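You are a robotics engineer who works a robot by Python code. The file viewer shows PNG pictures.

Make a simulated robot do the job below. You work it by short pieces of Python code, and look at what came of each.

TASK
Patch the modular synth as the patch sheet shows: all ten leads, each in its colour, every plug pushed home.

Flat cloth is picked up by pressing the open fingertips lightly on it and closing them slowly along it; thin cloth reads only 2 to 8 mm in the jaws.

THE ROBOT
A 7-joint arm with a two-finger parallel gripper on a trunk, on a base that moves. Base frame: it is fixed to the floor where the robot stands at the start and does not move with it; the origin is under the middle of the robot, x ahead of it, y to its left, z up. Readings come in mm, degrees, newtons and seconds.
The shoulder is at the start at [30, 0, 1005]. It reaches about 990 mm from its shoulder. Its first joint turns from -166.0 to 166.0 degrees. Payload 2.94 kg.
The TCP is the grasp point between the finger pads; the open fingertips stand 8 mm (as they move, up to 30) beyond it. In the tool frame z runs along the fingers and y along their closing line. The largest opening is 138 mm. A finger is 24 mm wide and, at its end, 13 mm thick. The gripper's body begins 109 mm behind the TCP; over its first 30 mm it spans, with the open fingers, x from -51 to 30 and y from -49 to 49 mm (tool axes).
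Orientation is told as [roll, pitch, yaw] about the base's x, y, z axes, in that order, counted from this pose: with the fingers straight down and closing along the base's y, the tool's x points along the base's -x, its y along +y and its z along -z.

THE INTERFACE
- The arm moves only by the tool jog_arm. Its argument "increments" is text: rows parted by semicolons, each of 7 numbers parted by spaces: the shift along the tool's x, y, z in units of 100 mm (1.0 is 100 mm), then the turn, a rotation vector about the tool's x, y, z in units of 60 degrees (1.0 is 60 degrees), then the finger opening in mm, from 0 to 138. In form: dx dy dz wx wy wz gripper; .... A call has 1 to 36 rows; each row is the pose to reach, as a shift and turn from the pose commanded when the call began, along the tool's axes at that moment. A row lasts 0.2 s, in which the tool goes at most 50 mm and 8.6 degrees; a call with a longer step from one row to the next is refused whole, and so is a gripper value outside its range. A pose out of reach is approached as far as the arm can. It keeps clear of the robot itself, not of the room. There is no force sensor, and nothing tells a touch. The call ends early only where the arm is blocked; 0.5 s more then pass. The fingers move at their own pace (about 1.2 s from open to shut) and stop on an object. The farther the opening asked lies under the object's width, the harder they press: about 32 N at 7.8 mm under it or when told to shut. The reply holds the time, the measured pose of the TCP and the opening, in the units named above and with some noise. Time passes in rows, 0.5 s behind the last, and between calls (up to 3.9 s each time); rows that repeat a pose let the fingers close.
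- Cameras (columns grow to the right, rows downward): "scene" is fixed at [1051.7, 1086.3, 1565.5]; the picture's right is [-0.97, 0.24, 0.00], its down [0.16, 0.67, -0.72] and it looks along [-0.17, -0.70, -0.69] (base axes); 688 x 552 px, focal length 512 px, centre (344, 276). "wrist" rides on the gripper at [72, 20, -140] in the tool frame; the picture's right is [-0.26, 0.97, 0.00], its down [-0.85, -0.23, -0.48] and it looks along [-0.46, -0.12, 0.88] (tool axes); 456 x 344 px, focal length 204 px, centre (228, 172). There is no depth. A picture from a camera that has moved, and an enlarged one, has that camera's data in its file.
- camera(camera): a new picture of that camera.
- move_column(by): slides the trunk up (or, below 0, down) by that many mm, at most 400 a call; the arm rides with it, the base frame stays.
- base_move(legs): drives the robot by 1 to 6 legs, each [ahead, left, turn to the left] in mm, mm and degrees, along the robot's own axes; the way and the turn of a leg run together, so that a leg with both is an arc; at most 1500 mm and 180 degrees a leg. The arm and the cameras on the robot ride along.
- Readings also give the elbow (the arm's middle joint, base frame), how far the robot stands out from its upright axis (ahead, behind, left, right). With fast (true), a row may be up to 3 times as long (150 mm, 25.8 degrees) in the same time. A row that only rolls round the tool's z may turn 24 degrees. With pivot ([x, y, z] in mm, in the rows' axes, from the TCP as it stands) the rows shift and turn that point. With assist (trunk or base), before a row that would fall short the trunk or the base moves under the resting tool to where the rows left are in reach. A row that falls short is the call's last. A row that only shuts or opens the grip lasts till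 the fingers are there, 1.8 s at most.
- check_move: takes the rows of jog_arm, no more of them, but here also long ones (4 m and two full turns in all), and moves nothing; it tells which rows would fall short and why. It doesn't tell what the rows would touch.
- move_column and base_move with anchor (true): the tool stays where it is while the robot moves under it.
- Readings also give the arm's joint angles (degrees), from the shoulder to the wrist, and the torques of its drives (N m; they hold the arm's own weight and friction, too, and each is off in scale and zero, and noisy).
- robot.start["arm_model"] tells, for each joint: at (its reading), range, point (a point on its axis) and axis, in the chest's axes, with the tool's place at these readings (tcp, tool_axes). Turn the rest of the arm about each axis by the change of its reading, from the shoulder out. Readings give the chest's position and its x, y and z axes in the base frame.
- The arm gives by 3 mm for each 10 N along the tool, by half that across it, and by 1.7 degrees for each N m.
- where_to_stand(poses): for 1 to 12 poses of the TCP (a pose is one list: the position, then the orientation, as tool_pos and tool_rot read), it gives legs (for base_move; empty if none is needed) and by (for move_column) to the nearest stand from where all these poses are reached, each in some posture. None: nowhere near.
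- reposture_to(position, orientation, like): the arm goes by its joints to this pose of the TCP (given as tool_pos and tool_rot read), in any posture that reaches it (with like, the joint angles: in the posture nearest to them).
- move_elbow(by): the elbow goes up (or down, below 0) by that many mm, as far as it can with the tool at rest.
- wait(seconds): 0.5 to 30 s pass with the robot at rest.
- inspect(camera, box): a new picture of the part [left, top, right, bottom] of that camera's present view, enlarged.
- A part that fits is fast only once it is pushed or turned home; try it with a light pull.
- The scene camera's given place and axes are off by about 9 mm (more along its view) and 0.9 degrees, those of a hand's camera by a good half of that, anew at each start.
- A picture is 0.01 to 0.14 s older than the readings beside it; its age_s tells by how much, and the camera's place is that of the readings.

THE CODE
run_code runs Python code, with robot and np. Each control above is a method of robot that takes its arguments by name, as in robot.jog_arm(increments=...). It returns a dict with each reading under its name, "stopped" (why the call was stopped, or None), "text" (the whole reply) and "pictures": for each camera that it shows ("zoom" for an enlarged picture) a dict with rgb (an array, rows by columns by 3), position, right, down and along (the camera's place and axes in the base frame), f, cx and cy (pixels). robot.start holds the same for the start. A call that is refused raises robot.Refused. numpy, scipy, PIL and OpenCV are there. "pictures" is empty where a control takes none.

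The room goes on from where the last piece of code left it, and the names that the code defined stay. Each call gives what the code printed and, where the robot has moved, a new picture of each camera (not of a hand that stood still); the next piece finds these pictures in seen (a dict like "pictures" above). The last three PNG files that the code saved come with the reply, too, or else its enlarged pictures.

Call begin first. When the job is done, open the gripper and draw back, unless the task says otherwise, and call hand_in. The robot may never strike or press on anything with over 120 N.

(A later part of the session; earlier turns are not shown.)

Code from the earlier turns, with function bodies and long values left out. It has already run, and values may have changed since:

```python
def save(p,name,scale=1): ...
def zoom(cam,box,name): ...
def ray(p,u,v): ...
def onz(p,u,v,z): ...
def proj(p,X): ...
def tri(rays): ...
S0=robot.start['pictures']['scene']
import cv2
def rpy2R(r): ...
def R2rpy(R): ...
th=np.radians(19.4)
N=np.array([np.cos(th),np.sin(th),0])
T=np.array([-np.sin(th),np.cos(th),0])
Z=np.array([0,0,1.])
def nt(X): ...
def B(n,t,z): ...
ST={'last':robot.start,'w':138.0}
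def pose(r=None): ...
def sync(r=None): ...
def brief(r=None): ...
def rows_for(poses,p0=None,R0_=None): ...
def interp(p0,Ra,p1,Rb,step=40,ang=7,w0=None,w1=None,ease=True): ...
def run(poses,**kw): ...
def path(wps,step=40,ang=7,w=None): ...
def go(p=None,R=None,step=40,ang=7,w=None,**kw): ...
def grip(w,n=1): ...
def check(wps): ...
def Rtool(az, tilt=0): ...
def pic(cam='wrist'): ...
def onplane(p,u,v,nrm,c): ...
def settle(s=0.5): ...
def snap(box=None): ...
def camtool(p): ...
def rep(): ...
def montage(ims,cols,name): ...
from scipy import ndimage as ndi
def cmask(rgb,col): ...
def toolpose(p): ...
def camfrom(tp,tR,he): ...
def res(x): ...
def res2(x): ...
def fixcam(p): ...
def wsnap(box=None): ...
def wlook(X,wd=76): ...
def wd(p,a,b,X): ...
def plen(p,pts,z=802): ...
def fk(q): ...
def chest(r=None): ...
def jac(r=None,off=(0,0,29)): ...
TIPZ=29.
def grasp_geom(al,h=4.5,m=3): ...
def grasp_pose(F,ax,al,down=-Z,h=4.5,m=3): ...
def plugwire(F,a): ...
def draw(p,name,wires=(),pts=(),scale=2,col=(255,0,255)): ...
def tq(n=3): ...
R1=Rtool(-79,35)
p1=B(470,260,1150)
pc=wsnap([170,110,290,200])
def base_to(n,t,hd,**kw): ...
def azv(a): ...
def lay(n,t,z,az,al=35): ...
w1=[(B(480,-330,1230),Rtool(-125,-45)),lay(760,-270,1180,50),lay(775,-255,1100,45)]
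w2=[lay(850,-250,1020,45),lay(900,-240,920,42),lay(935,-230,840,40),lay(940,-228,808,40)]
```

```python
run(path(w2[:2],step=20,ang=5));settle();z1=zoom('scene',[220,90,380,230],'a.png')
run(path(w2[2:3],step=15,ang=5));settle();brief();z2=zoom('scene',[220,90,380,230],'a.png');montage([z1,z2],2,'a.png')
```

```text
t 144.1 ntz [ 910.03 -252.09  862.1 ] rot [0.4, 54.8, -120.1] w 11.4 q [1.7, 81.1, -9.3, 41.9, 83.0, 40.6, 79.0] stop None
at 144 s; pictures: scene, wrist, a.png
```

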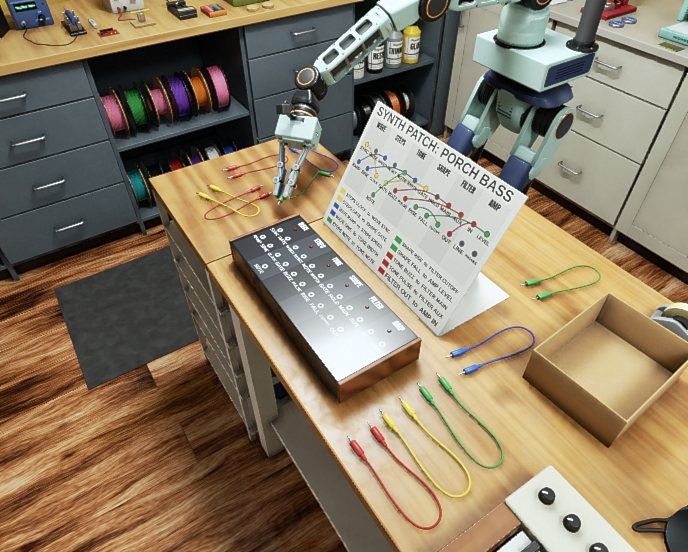

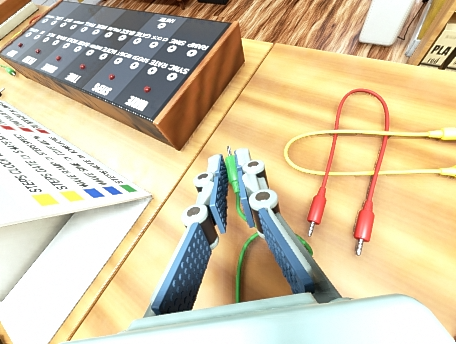

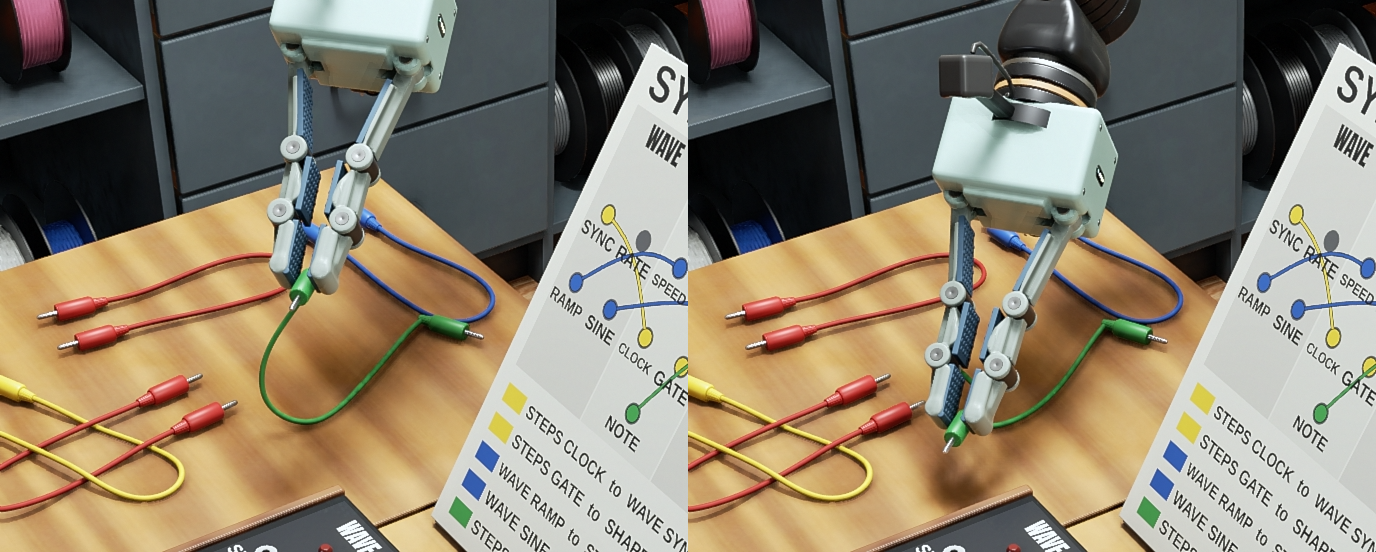

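```python
w3=[lay(995,-228,830,25),lay(1000,-228,808,25)]
print(check(w3))
run(path(w3,step=10,ang=4));print(tq(1));grip(26);go(ST['p']+Z*60-N*40,step=15);settle();brief()
zoom('scene',[200,100,380,240],'a.png');
```

```text
would fall short: row 2 (row 2: the arm is stretched; short by 12.0 mm and 0.0 degrees; the last pose is in reach with the trunk moved by -50.0 mm; with assist the robot looks for a place from which the rows are in reach)
[ -0.14 -27.15   0.13  -8.41   0.6   -0.73  -0.02]
t 150.1 ntz [ 925.64 -240.3   900.7 ] rot [0.3, 55.2, -135.1] w 25.5 q [-3.2, 70.8, -7.1, 55.1, 91.2, 23.7, 79.7] stop None
at 150 s; pictures: scene, wrist, a.png
```

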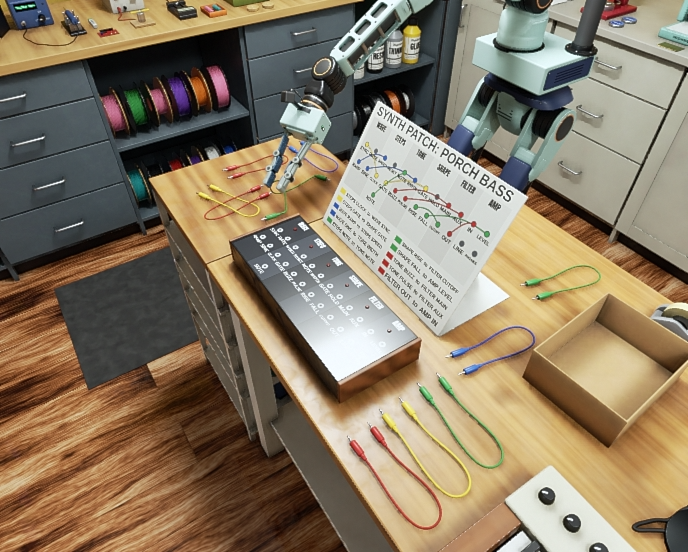

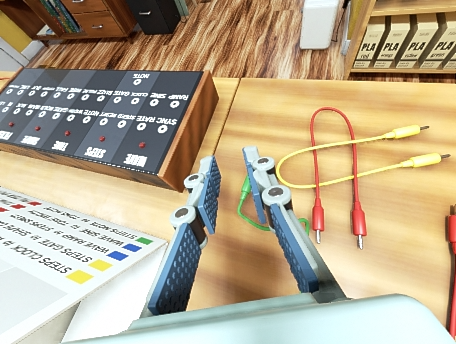

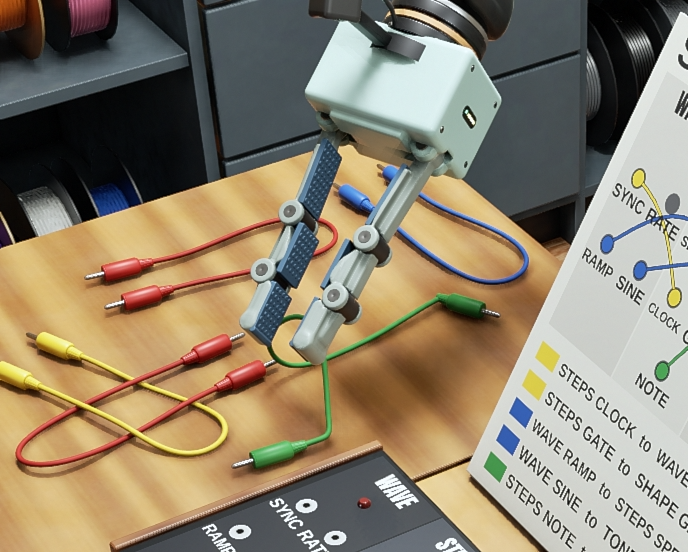

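```python
def safe(wps,**kw):
    t_=check([(ST['p'] if p is None else p,ST['R'] if R is None else R) for p,R in wps])
    if 'every row' not in t_: raise RuntimeError(t_)
    return run(path(wps,**kw))
safe([(B(800,-300,1050),Rtool(-140,-50)),(B(480,-330,1150),Rtool(-90,0)),(B(480,-330,1150),Rtool(-30,0))],step=35)
base_to(40,100,0); brief()
safe([(B(570,285,980),Rtool(-12,0))]);settle(1);brief()
pa=wlook(B(620,283,805),100);draw(pa,'a.png',pts=[B(617,263,805),B(626,302,805)]);
```

```text
base [37.85 93.33  0.  ] -0.3999999999999986 None [490.0, 283.0, 283.0, 283.0] chest [6.9, 98.1, 1144.3]
t 160.8 ntz [ 477.73   91.83 1160.4 ] rot [0.1, -0.4, -10.8] w 25.5 q [-20.5, 4.7, -21.0, 102.5, 1.7, 72.7, 29.0] stop None
t 163.9 ntz [567.6  286.53 980.5 ] rot [-0.1, 0.2, 7.2] w 25.5 q [-28.7, 34.5, -9.6, 90.6, 6.5, 55.7, 29.0] stop None
at 164 s; pictures: scene, wrist, a.png
```

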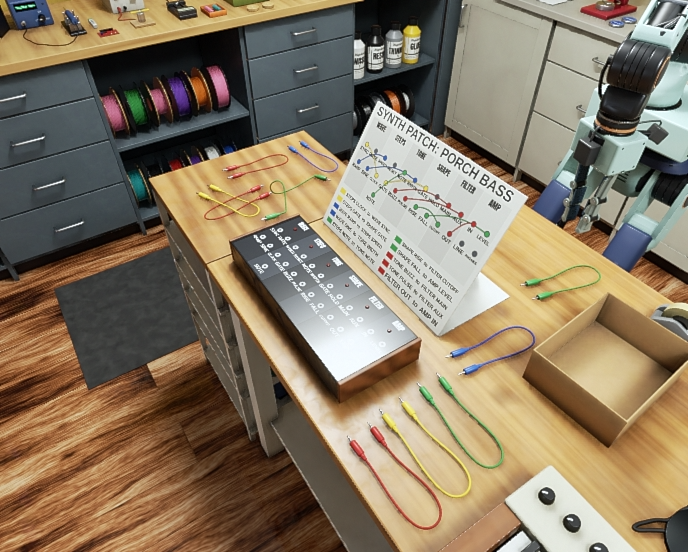

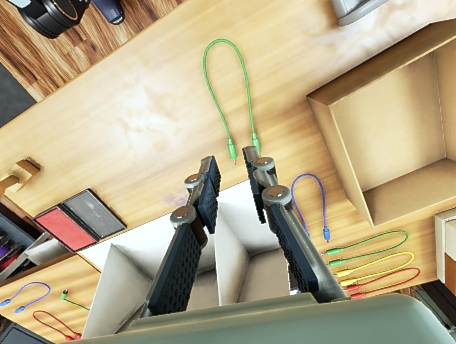

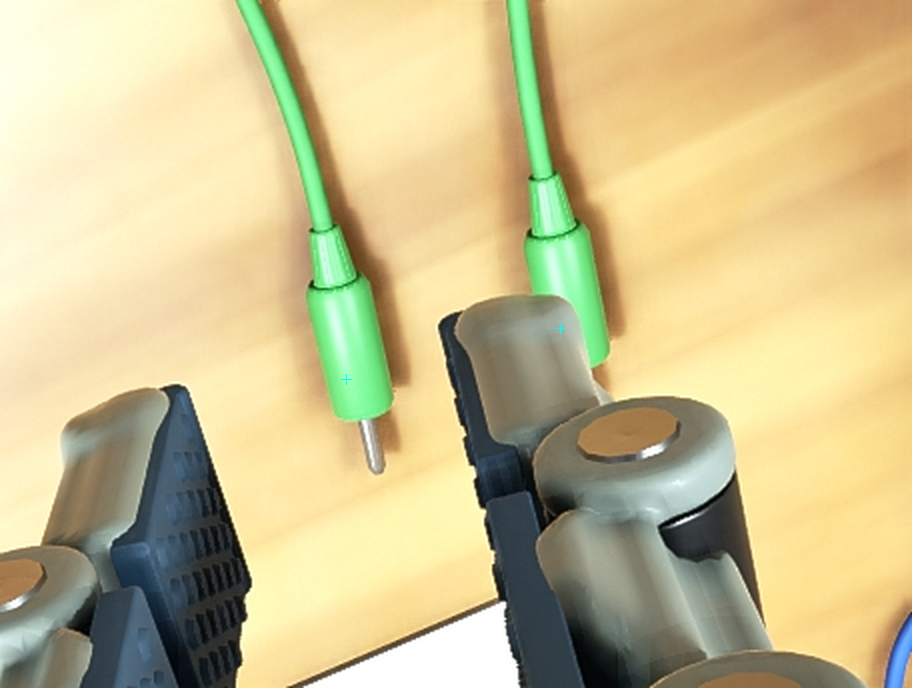

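```python
TZ=799.5
def force(t_,t0,r=None):
    J=jac(r); w=1/np.array([.15,.15,.15,.1,.03,.03,.02])
    return np.linalg.lstsq((J*w).T,-(np.array(t_)-t0)*w,rcond=None)[0]
def touch(d,maxd=8,step=1.2,thr=1.5,verbose=False):
    # go along d till the torques show a touch; returns the way gone
    p0=ST['p'].copy();t0=tq(2);k=0
    while k*step<maxd-1e-6:
        k+=1;r=go(p0+d*step*k);f=force(r['joint torques'],t0)
        if -f@d>thr*.6: f=force(tq(2),t0)
        if verbose: print(round(k*step,1),nt(f))
        if -f@d>thr: return k*step,-f@d
    return k*step,0
tip=onz(pa,378/2,473/2,805);rear=onz(pa,325/2,233/2,805);print(nt(tip),nt(rear),np.linalg.norm(tip-rear))
r2=onz(pa,543/2,178/2,805);f2=onz(pa,576/2,352/2,805);a2=(f2-r2)/np.linalg.norm(f2-r2);c2=r2+a2*23;print(nt(c2),nt(a2))
az=np.degrees(np.arctan2(a2@T,a2@N));print(az)
gp=c2.copy();gp[2]=TZ+TIPZ+1
safe([(gp+Z*40,Rtool(az,0)),(gp+Z*6,None)],step=15)
print(touch(-Z,10,verbose=True),nt(ST['p']-gp))
pa=wlook(c2,100);draw(pa,'a.png',plugwire(r2+a2*36,a2));
```

```text
[636.85 259.47 805.  ] [590.23 272.54 805.  ] 48.410828753315805
[621.33 305.23 805.  ] [ 0.97 -0.24  0.  ]
-14.128552847359257
1.2 [-0.29 -0.11  0.41]
2.4 [-0.12 -0.04  0.57]
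3.6 [-0.01 -0.16  0.33]
4.8 [-0.03 -0.03  0.65]
6.0 [-0.33 -0.28  0.73]
7.2 [ 0.03 -0.09  2.77]
(7.199999999999999, np.float64(2.7666964069572986)) [ 0.   0.  -1.2]
at 175 s; pictures: scene, wrist, a.png
```

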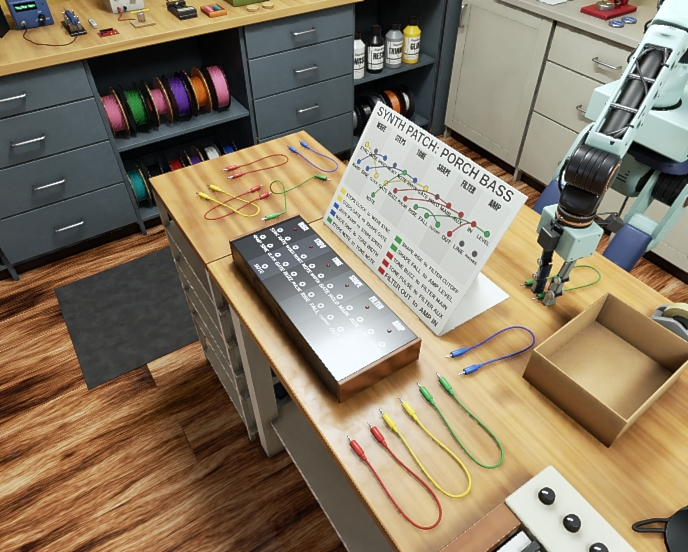

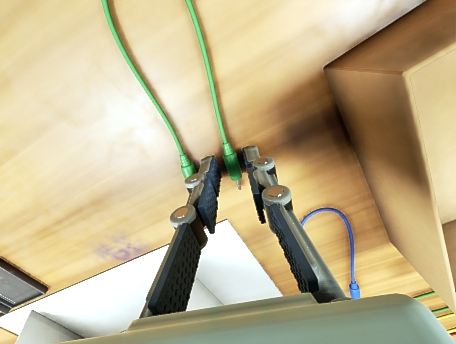

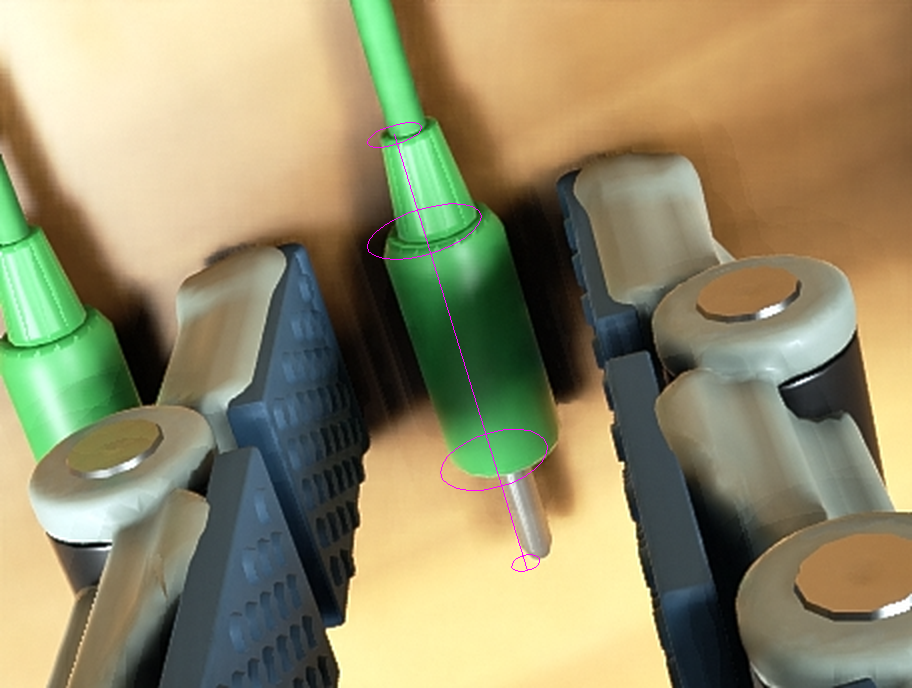

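```python
go(ST['p']+Z*1.8);grip(14);grip(0);print(ST['last']['width'])
safe([(ST['p']+Z*80-N*20,None),(B(520,290,1250),None),(B(400,100,1280),Rtool(-10,0))],step=25)
base_to(40,-330,-45)
settle(1);brief();pv=wsnap();save(pv,'a.png',2)
```

```text
11.7
base [  37.76 -336.55    0.  ] -45.9 None [415.0, 283.0, 283.0, 283.0] chest [150.1, -305.0, 1145.5]
t 192.4 ntz [ 301.19 -587.71 1278.9 ] rot [-0.3, 0.1, -36.3] w 11.7 q [-21.4, -8.4, -16.4, 96.3, -2.5, 91.9, 15.0] stop None
at 193 s; pictures: scene, wrist, a.png
```

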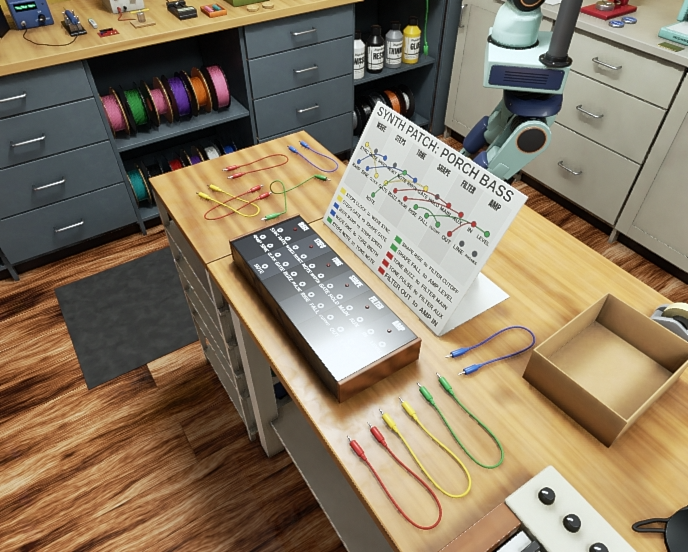

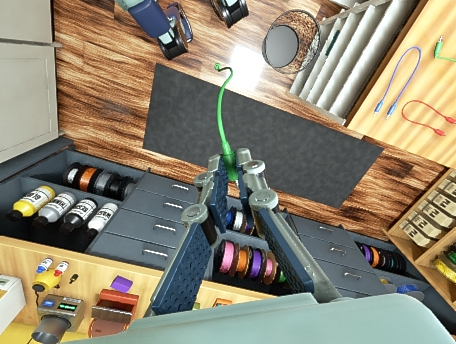

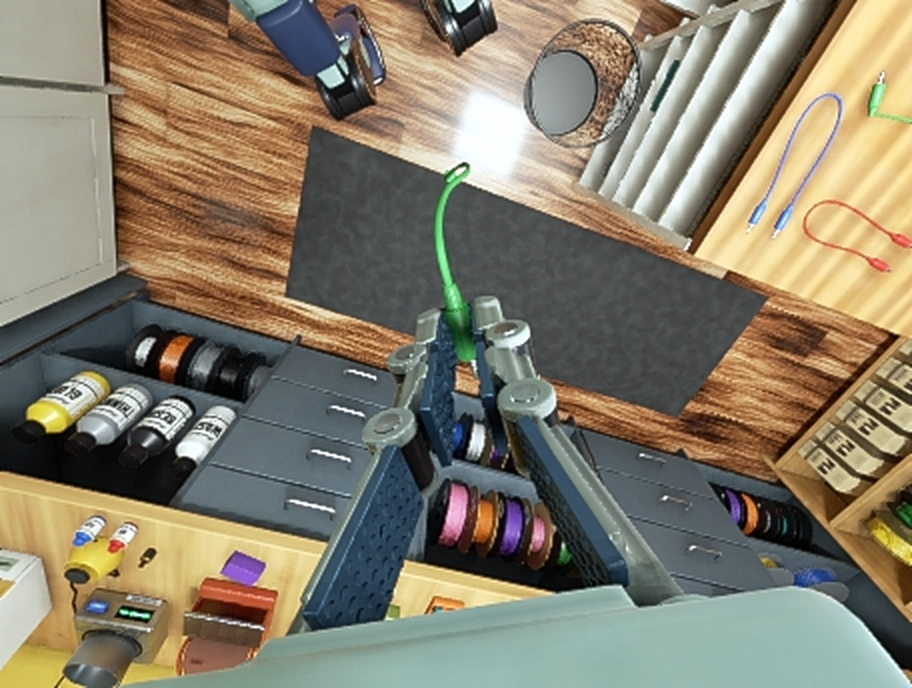

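```python
for n,(u,v,z) in dict(mat1=(313,126,0),mat2=(286,296,0),mat3=(768,297,0),mat4=(678,416,0),cabfloor=(580,186,0),cabtop=(690,260,800),wbfloor=(145,293,0),wbfloor2=(297,340,0),wbfloor3=(683,452,0),shelf=(765,460,0),shelf2=(905,338,0)).items():
    print(n,nt(onz(pv,u/2,v/2,z)))
# top edge of the far workbench: the line seen by both cameras
def plane_of(p,a,b):
    o,d1=ray(p,*a);_,d2=ray(p,*b);n_=np.cross(d1,d2);return n_/np.linalg.norm(n_),o
n1,o1=plane_of(pv,(0,478/2),(325/2,548/2))
for u,v in ((10,152),(350,75),(690,6)):
    print(nt(onplane(S0,u/2,v/2,n1,n1@o1)))
```

```text
mat1 [-153.59 -657.92    0.  ]
mat2 [ -159.3  -1248.25     0.  ]
mat3 [1528.93 -678.98    0.  ]
mat4 [ 1525.12 -1261.4      0.  ]
cabfloor [ 699.75 -552.95    0.  ]
cabtop [ 667.17 -571.72  800.  ]
wbfloor [ -659.1  -1405.44     0.  ]
wbfloor2 [  -93.94 -1421.2      0.  ]
wbfloor3 [ 1661.93 -1432.14     0.  ]
shelf [ 2044.45 -1351.8      0.  ]
shelf2 [2138.58 -650.87    0.  ]
[ 1379.2  -1347.99   864.51]
[  805.28 -1306.09   891.44]
[   63.79 -1300.89   893.85]
at 193 s; pictures: none, as the robot has not moved
```

```python
base_to(100,-800,0)
base_to(250,-950,0)
base_to(1480,-950,70)
settle(1);brief();pv=wsnap();save(pv,'a.png',2)
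```

```text
base [  98.1  -794.71    0.  ] 0.3000000000000007 None [415.0, 283.0, 283.0, 283.0] chest [355.9, -718.9, 1145.2]
base [ 243.39 -954.44    0.  ] 0.20000000000000284 None [415.0, 283.0, 283.0, 283.0] chest [549.5, -818.5, 1145.4]
base [1478.96 -960.7     0.  ] 70.19999999999999 None [415.0, 283.0, 283.0, 283.0] chest [1713.3, -413.1, 1145.6]
t 256.4 ntz [1588.07 -613.85 1278.4 ] rot [-0.1, 0.1, 79.9] w 11.7 q [-21.4, -8.4, -16.4, 96.3, -2.5, 91.9, 15.0] stop None
at 257 s; pictures: scene, wrist, a.png
```

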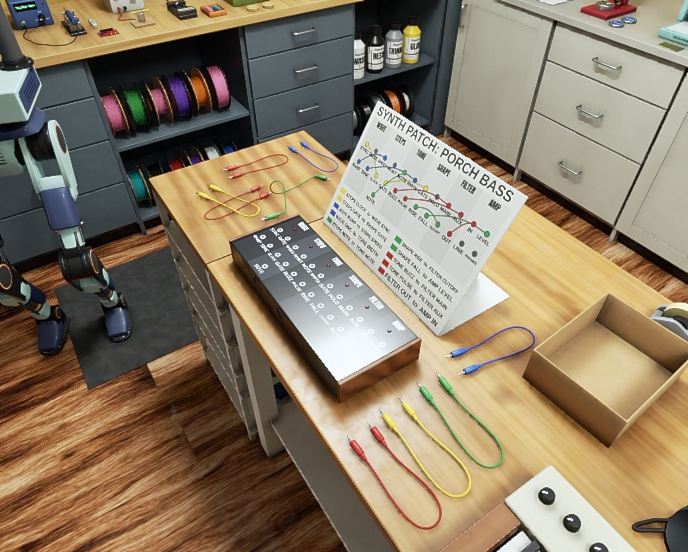

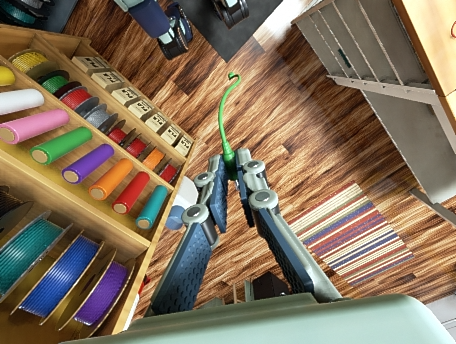

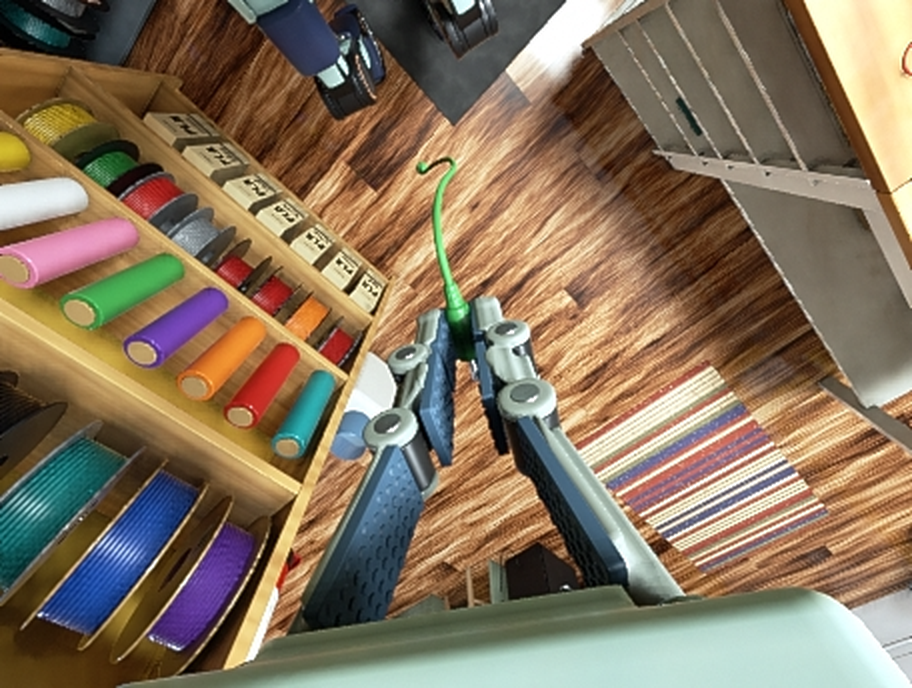

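```python
print(nt(onz(pv,392/2,278/2,0)),nt(onz(pv,178/2,78/2,0)))
base_to(1540,-500,120)
base_to(1540,50,180)
settle(1);brief();pv=wsnap();save(pv,'a.png',2)
```

```text
[2052.53 -498.14    0.  ] [ 2029.8  -1341.92     0.  ]
base [1532.71 -505.83    0.  ] 120.19999999999999 None [415.0, 283.0, 283.0, 283.0] chest [1614.3, 30.0, 1145.9]
base [1536.64   48.76    0.  ] -179.5 None [415.0, 283.0, 283.0, 283.0] chest [1432.1, 558.4, 1145.1]
t 298.5 ntz [1175.36   33.49 1278.5 ] rot [-0.1, 0.0, -169.8] w 11.7 q [-21.4, -8.4, -16.4, 96.3, -2.5, 91.9, 15.0] stop None
at 299 s; pictures: scene, wrist, a.png
```

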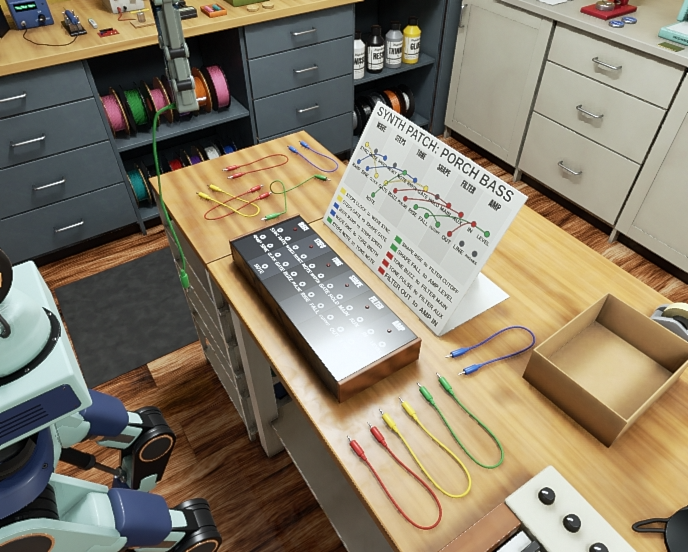

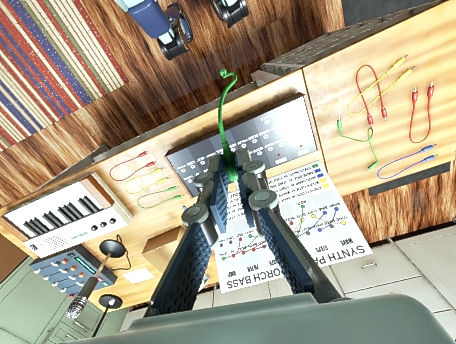

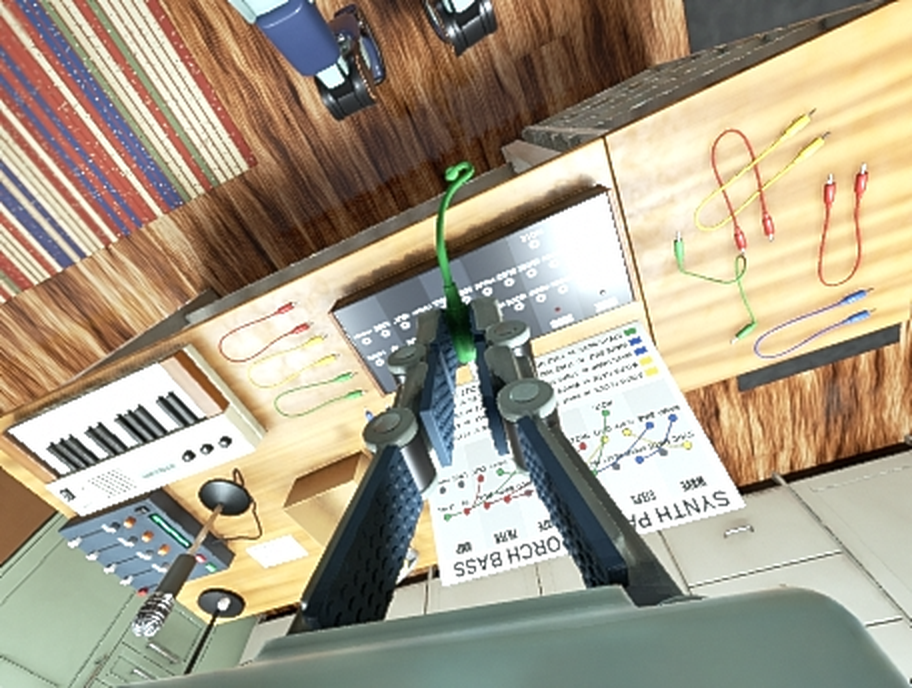

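```python
for n,(u,v,z) in dict(micbase=(223,497,805),kb1=(262,440,800),kb2=(190,345,800),box=(283,508,880),box2=(360,455,880),grnloop=(277,405,802),synFR=(331,311,856),synFL=(609,187,856),synBL=(640,300,856),joint=(605,135,800),edge=(240,295,800),cabc=(905,5,800)).items():
    print(n,nt(onz(pv,u/2,v/2,z)))
mb=onz(pv,223/2,497/2,805)
print('mic top',nt(onplane(pv,148/2,628/2,T,mb@T)),nt(onplane(pv,148/2,628/2,N,mb@N)))
print(nt(onz(S0,633,527,805)),nt(onz(S0,550,465,860)))
```

```text
micbase [823.21 756.24 805.  ]
kb1 [915.09 584.78 800.  ]
kb2 [1140.56  565.09  800.  ]
box [804.07 578.31 880.  ]
box2 [859.24 373.24 880.  ]
grnloop [973.69 504.02 802.  ]
synFR [1107.03  279.72  856.  ]
synFL [1104.47 -142.97  856.  ]
synBL [ 932.23 -143.6   856.  ]
joint [1156.64 -169.6   800.  ]
edge [1178.29  426.27  800.  ]
cabc [1142.17 -525.16  800.  ]
mic top [ 810.59  756.24 1058.02] [ 823.21  734.56 1068.34]
[858.92 667.88 805.  ] [919.29 551.02 860.  ]
at 299 s; pictures: none, as the robot has not moved
```

```python
base_to(1490,320,180)
w1=[(B(1050,450,1250),Rtool(-135,0)),(B(880,560,1190),Rtool(-90,0))]
print(check(w1+[(B(880,420,830),Rtool(-90,0))]))
safe(w1,step=20,ang=5);settle(2);brief()
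```

```text
base [1489.06  331.51    0.  ] -178.8 None [415.0, 283.0, 283.0, 283.0] chest [1294.4, 800.7, 1145.6]
every row is in reach
t 317.0 ntz [ 878.75  560.43 1190.7 ] rot [-0.2, 0.1, -70.7] w 11.7 q [16.8, 47.2, -20.5, 33.7, 15.2, 100.4, -117.0] stop None
at 317 s; pictures: scene, wrist
```

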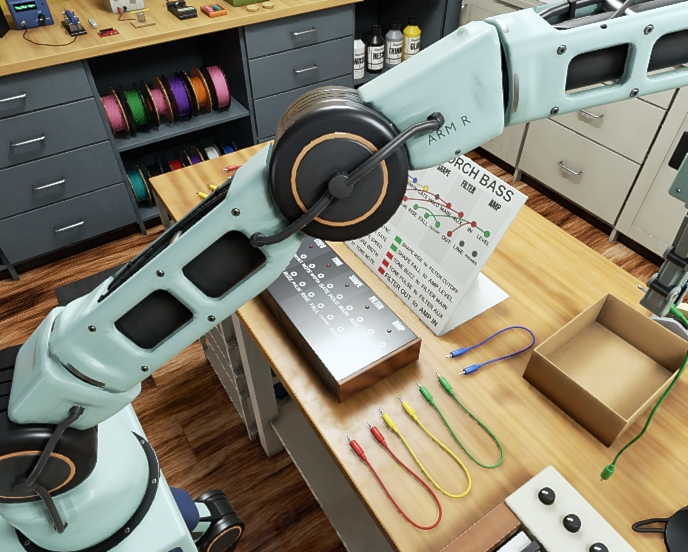

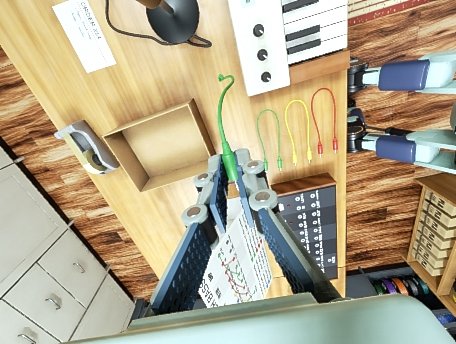

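```python
safe([(B(880,560,1145),None),(B(880,480,1080),None),(B(880,430,960),None)],step=15);settle();z1=zoom('scene',[420,300,688,515],'a.png')
safe([(B(880,425,850),None)],step=15);settle();z2=zoom('scene',[420,300,688,515],'a.png');montage([z1,z2],2,'a.png')
```

```text
at 330 s; pictures: scene, wrist, a.png
```

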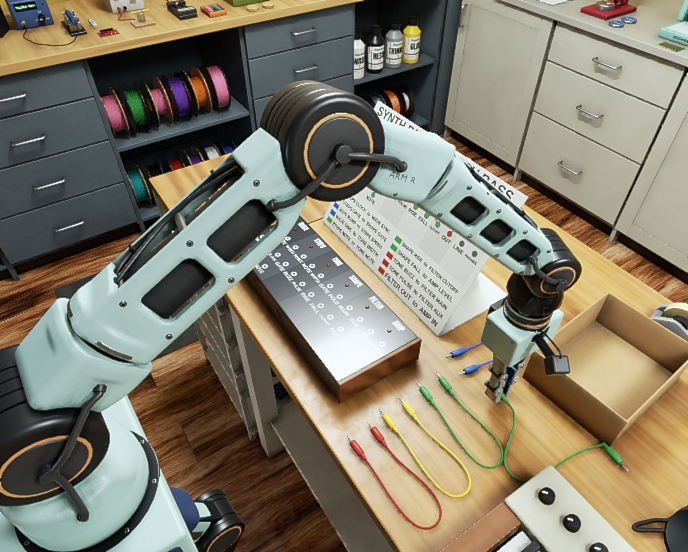

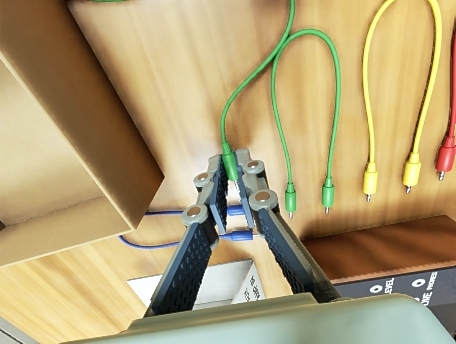

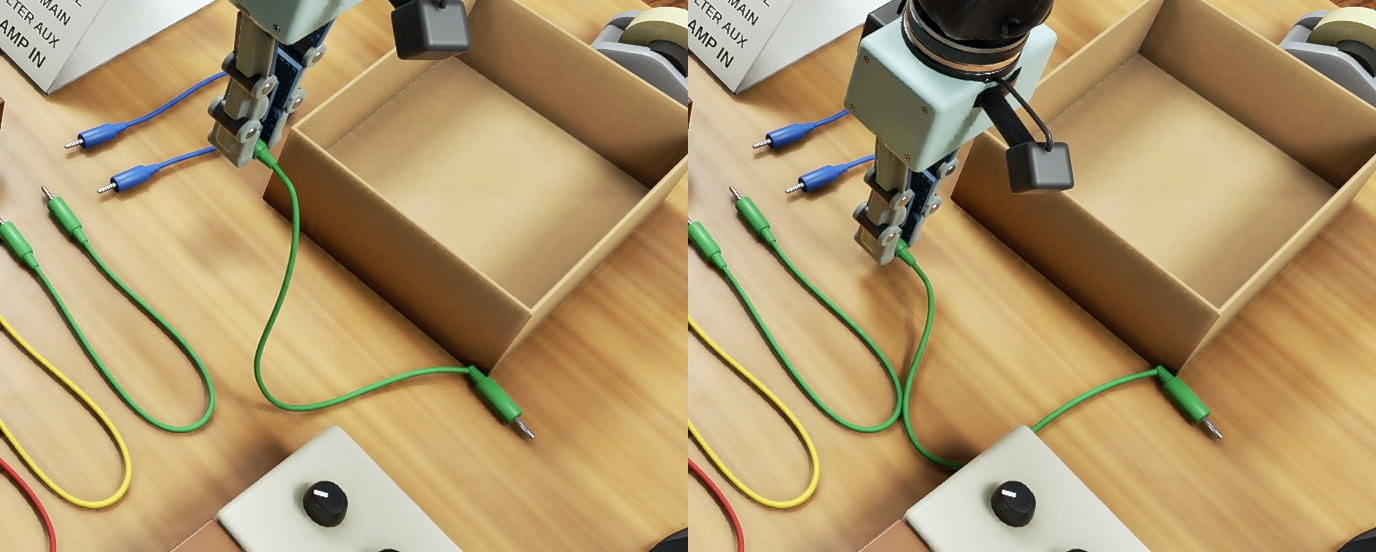

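```python
go(B(880,420,834),step=8);print(touch(-Z,8),nt(ST['p']));go(ST['p']+Z*1.5);grip(26);go(ST['p']+Z*40,step=15)
safe([(B(950,420,1000),None),(B(1100,350,1050),Rtool(180,0))],step=35,w=100)
base_to(1510,100,180)
safe([(B(1020,70,1000),Rtool(180,0))]);settle(1);brief();pv=wsnap();save(pv,'a.png',2)
```

```text
(7.199999999999999, np.float64(2.7969681191925786)) [880.  420.  826.8]
base [1507.25   98.65    0.  ] -179.8 None [438.0, 283.0, 283.0, 283.0] chest [1389.3, 592.2, 1144.8]
t 350.7 ntz [1019.78   71.    999.8 ] rot [0.2, -0.1, -160.7] w 100.4 q [-30.4, 25.0, -33.6, 107.4, 17.4, 52.4, -11.3] stop None
at 351 s; pictures: scene, wrist, a.png
```

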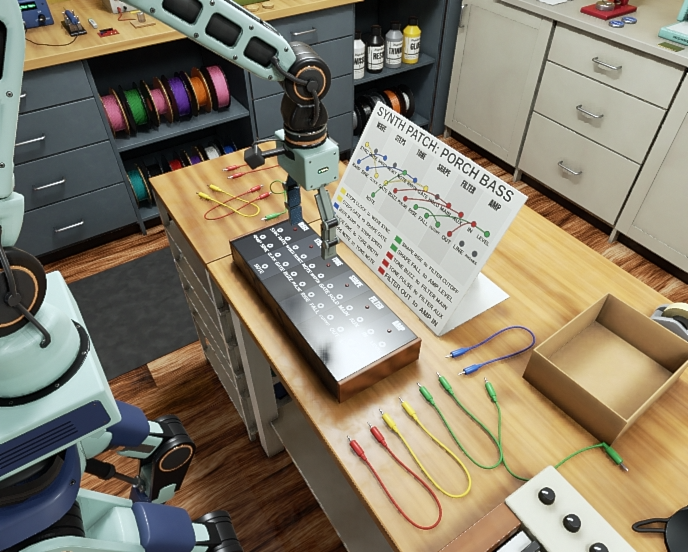

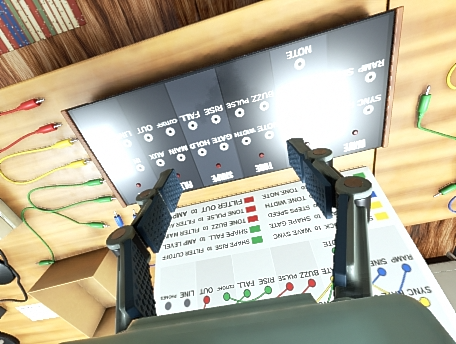

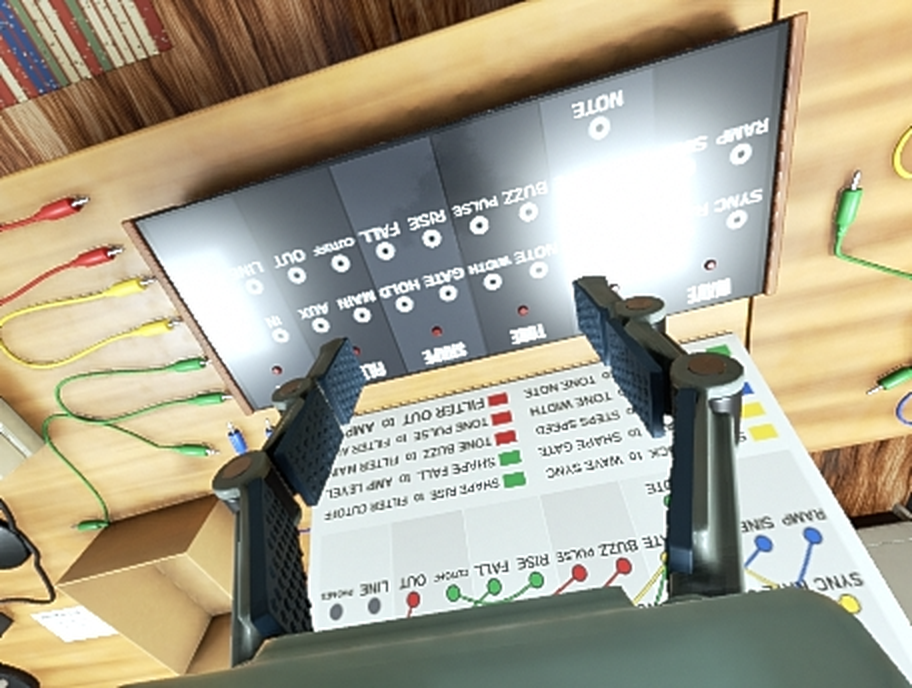

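```python
PZ=857.
for n,(u,v) in dict(A0=(736,219),B0=(741,154),C2=(599,127),B4=(528,212),A4=(539,269),B9=(296,275),A9=(321,325),A10=(280,334),B10=(254,287)).items():
    print(n,nt(onz(pv,u/2,v/2,PZ)))
safe([(B(1010,100,930),Rtool(90,35))],step=25);settle(1);brief()
pv=wsnap();save(pv,'a.png',2)
pa=wsnap([190,60,266,117]);save(pa,'b.png',2)
```

```text
A0 [ 993.5  -113.98  857.  ]
B0 [1034.29 -115.26  857.  ]
C2 [1073.38  -31.51  857.  ]
B4 [1035.91   19.47  857.  ]
A4 [995.16  19.41 857.  ]
B9 [1038.05  187.41  857.  ]
A9 [996.72 187.   857.  ]
A10 [998.24 220.6  857.  ]
B10 [1038.06  220.78  857.  ]
t 355.1 ntz [1009.89   99.5   929.9 ] rot [0.2, -35.0, 109.2] w 100.4 q [-62.8, 61.0, -64.7, 103.9, 23.5, 51.2, 85.9] stop None
at 355 s; pictures: scene, wrist, a.png, b.png
```

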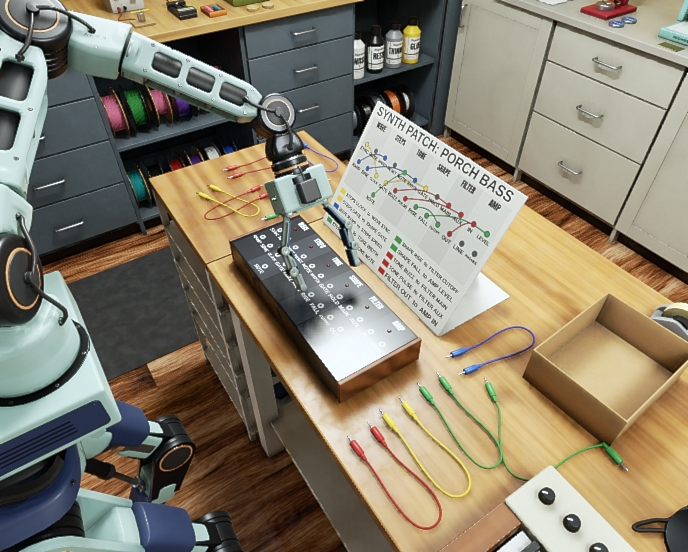

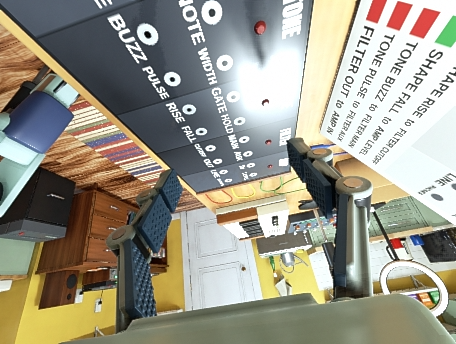

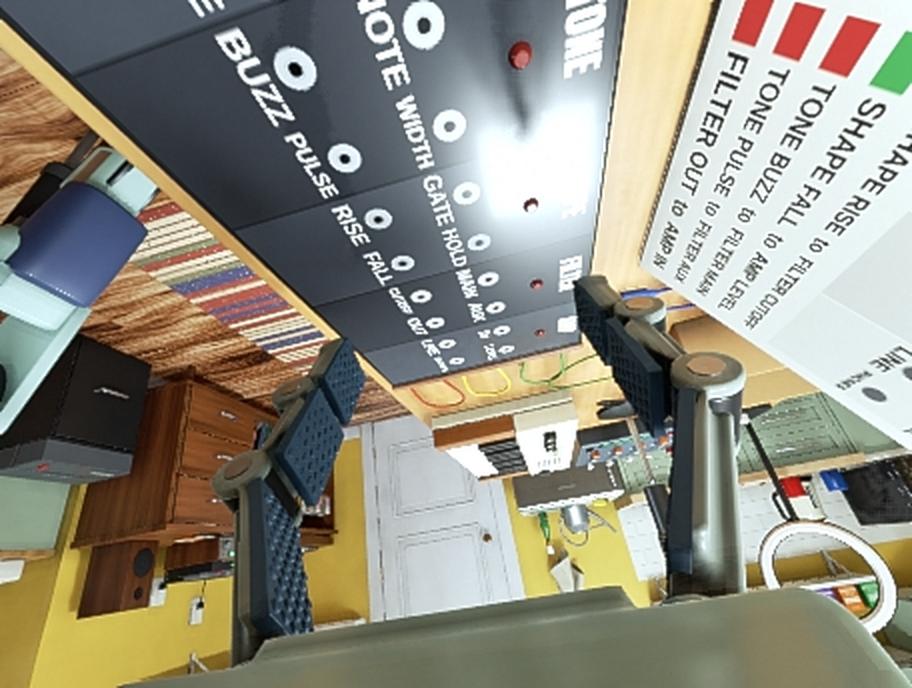

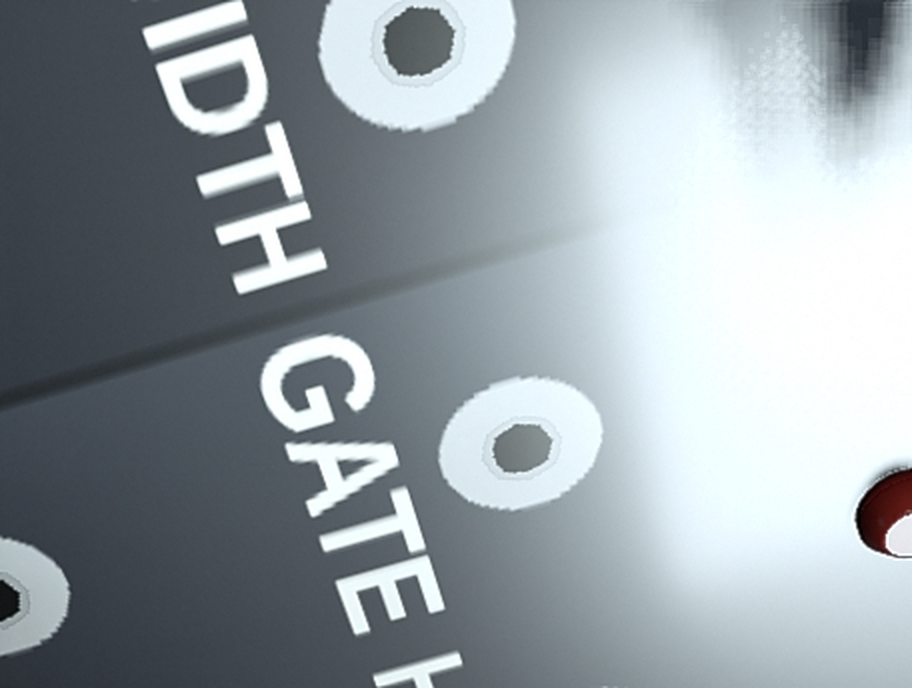

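```python
NAMES=[f'A{i}' for i in range(12)]+[f'B{i}' for i in range(12)]+['C2']
GRID=dict(pitch=33.5,row=41.)
def jloc(nm): return np.array([('ABC'.index(nm[0])-.5)*GRID['row'],(int(nm[1:])-5.5)*GRID['pitch'],0.])
PAN=dict(o=B(1015.8,70,857),R=np.stack([azv(-.6),azv(89.4),Z],1))
def J3(nm,P=None): P=P or PAN; return P['o']+P['R']@jloc(nm)
def gray(p):
    if 'gray' not in p: p['gray']=p['rgb'].astype(np.float32).min(2)
    return p['gray']
def samp(p,X,img=None):
    u=proj(p,X.reshape(-1,3))-.5; g=gray(p) if img is None else img
    return ndi.map_coordinates(g,[u[:,1],u[:,0]],order=1,cval=np.nan).reshape(X.shape[:-1])
RO,RI=5.75,2.1
def findjack(p,X,ex,ey,search=6.,minfrac=.55):
    dep=(X-p['position'])@p['along']
    if dep<40: return None
    u=proj(p,X);H,W=p['rgb'].shape[:2]
    if not(0<u[0]<W and 0<u[1]<H): return None
    res_=.25;n=int((search+RO+2)/res_);g=np.arange(-n,n+1)*res_
    G=X+g[None,:,None]*ex+g[:,None,None]*ey;I=samp(p,G);I=np.where(np.isnan(I),np.nanmedian(I),I).astype(np.float32)
    m=int((RO+2)/res_);r_=np.hypot(*np.meshgrid(np.arange(-m,m+1)*res_,np.arange(-m,m+1)*res_))
    Tm=cv2.GaussianBlur(((r_>RI)&(r_<RO)).astype(np.float32),(0,0),1.5)
    cc=cv2.matchTemplate(I,Tm,cv2.TM_CCOEFF_NORMED);k=np.unravel_index(cc.argmax(),cc.shape);sc=cc.max()
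    if sc<.45: return None
    c=np.array([k[1]-(n-m),k[0]-(n-m)])*res_
    an=np.linspace(0,2*np.pi,48,endpoint=False);D=np.stack([np.cos(an),np.sin(an)],1);rr=np.arange(RO-2,RO+2.01,.1)
    for it in range(2):
        Q=c+rr[None,:,None]*D[:,None,:];pr=samp(p,X+Q[...,:1]*ex+Q[...,1:]*ey)
        ok=~np.isnan(pr).any(1);pr=np.nan_to_num(pr);hi=pr[:,2:9].mean(1);lo=pr[:,-7:].mean(1);con=hi-lo
        if ok.sum()<10: return None
        ok&=con>max(12,.5*np.median(con[ok]))
        if ok.sum()<48*minfrac: return None
        dg=-np.gradient(ndi.gaussian_filter1d(pr,1.5,axis=1),axis=1);dg=np.clip(dg-.3*dg.max(1,keepdims=True),0,None)
        e=(dg*rr).sum(1)/(dg.sum(1)+1e-9)
        A=np.c_[D,np.ones(48)][ok];y=e[ok];w=np.ones(len(y))
        for _ in range(6):
            sol=np.linalg.lstsq(A*w[:,None],y*w,rcond=None)[0];rs=y-A@sol;w=1/np.sqrt(1+(rs/.15)**2)
        c=c+sol[:2]
    if (np.abs(rs)<.45).sum()<48*minfrac or abs(sol[2]-RO)>.7: return None
    return dict(u=proj(p,X+c[0]*ex+c[1]*ey),off=c,r=sol[2],sc=sc,rms=np.median(np.abs(rs)))
def findall(p,search=6.,P=None,names=NAMES):
    P=P or PAN;out={}
    for nm in names:
        d=findjack(p,J3(nm,P),P['R'][:,0],P['R'][:,1],search)
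        if d: out[nm]=d
    return out
for q_ in (pv,pa):
    for k,d in findall(q_).items(): print(k,d['off'],round(d['r'],2),round(d['sc'],2),round(d['rms'],2))
```

```text
A4 [-1.33  1.13] 6.21 0.92 0.05
A5 [-1.27  1.16] 6.18 0.84 0.06
A6 [-1.24  0.99] 6.13 0.72 0.11
A7 [-1.07  1.  ] 6.01 0.83 0.15
A8 [-0.88  1.01] 6.28 0.91 0.13
A9 [-0.94  0.48] 6.21 0.9 0.17
A10 [-1.13  0.07] 6.17 0.9 0.19
A11 [-1.01 -0.17] 6.14 0.87 0.22
B4 [-0.71  0.98] 6.16 0.93 0.06
B5 [-0.7   1.03] 6.15 0.93 0.06
B6 [-0.72  1.  ] 6.08 0.94 0.1
B7 [-0.72  0.99] 6.01 0.94 0.14
B8 [-0.69  0.7 ] 6.16 0.93 0.16
B9 [-0.47  0.72] 6.3 0.91 0.18
B10 [-0.54  0.51] 6.27 0.88 0.16
B11 [-0.88 -0.27] 6.02 0.9 0.24
A5 [-1.26  1.15] 6.08 0.74 0.04
A6 [-1.18  1.07] 6.06 0.76 0.04
at 355 s; pictures: none, as the robot has not moved
```

```python
RO=6.07
PAN['o']=PAN['o']+B(-1,1,0)
def view(box=None):
    p=wsnap(box);p['cp'],p['cR']=ST['p'].copy(),ST['R'].copy();p['q']=ST['last']['joint angles'];p['chest']=ST['last']['chest position'];return p
CV=[view()]
plan=[(1010,200,915,90,35),(1010,160,950,90,10),(1010,130,940,90,-20),(1020,100,930,125,35),(1000,150,915,150,45),(1000,60,920,180,35),(1010,60,960,180,10),(1010,0,930,220,35),(1010,-20,920,265,35),(1010,50,950,265,5),(1010,60,940,265,-25),(1020,100,960,215,-10),(1010,0,915,110,35)]
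print(check([(B(n,t,z),Rtool(a,ti)) for n,t,z,a,ti in plan]))
for n,t,z,a,ti in plan:
    safe([(B(n,t,z),Rtool(a,ti))],step=30); settle(1); p=view(); CV.append(p); p['J']=findall(p); print(a,ti,len(p['J']),ST['last']['joint angles'],ST['last']['chest position'])
CV[0]['J']=findall(CV[0])
```

```text
every row is in reach
90 35 10 [-51.7, 59.6, -62.4, 108.4, 23.5, 40.2, 76.8] [1389.2, 592.1, 1144.8]
90 10 14 [-38.7, 40.6, -54.0, 107.7, 29.9, 48.2, 62.1] [1389.2, 592.1, 1144.8]
90 -20 19 [-14.5, 38.6, -38.7, 105.0, 48.8, 61.8, 39.8] [1389.8, 592.8, 1144.7]
125 35 13 [-68.8, 47.2, -61.3, 124.8, 19.6, 19.0, 58.4] [1389.8, 592.8, 1144.7]
150 45 13 [-53.5, 42.7, -50.2, 138.2, 6.6, -20.6, 44.6] [1389.8, 592.8, 1144.7]
180 35 22 [-35.5, 27.0, -31.7, 137.1, -25.8, -17.3, 38.5] [1389.8, 592.8, 1144.7]
180 10 20 [19.1, 24.1, 28.5, 116.6, -22.4, 33.8, 24.2] [1389.8, 592.8, 1144.7]
220 35 15 [41.0, 32.2, 45.8, 132.5, -35.8, -2.7, -9.2] [1389.8, 592.8, 1144.7]
265 35 12 [56.7, 69.2, 73.8, 111.7, -45.6, 42.2, -53.4] [1391.4, 592.3, 1145.5]
265 5 15 [45.6, 49.9, 67.8, 108.0, -49.8, 58.0, -41.8] [1391.4, 592.3, 1145.4]
265 -25 18 [20.0, 48.4, 52.7, 101.4, -60.4, 76.5, -26.6] [1391.4, 592.3, 1145.8]
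215 -10 15 [35.3, 43.1, 53.5, 101.0, -41.2, 67.5, -0.6] [1391.4, 592.3, 1145.4]
110 35 19 [-13.9, 40.8, 21.0, 106.1, -58.0, 60.9, 142.8] [1391.4, 592.3, 1145.2]
at 393 s; pictures: scene, wrist
```

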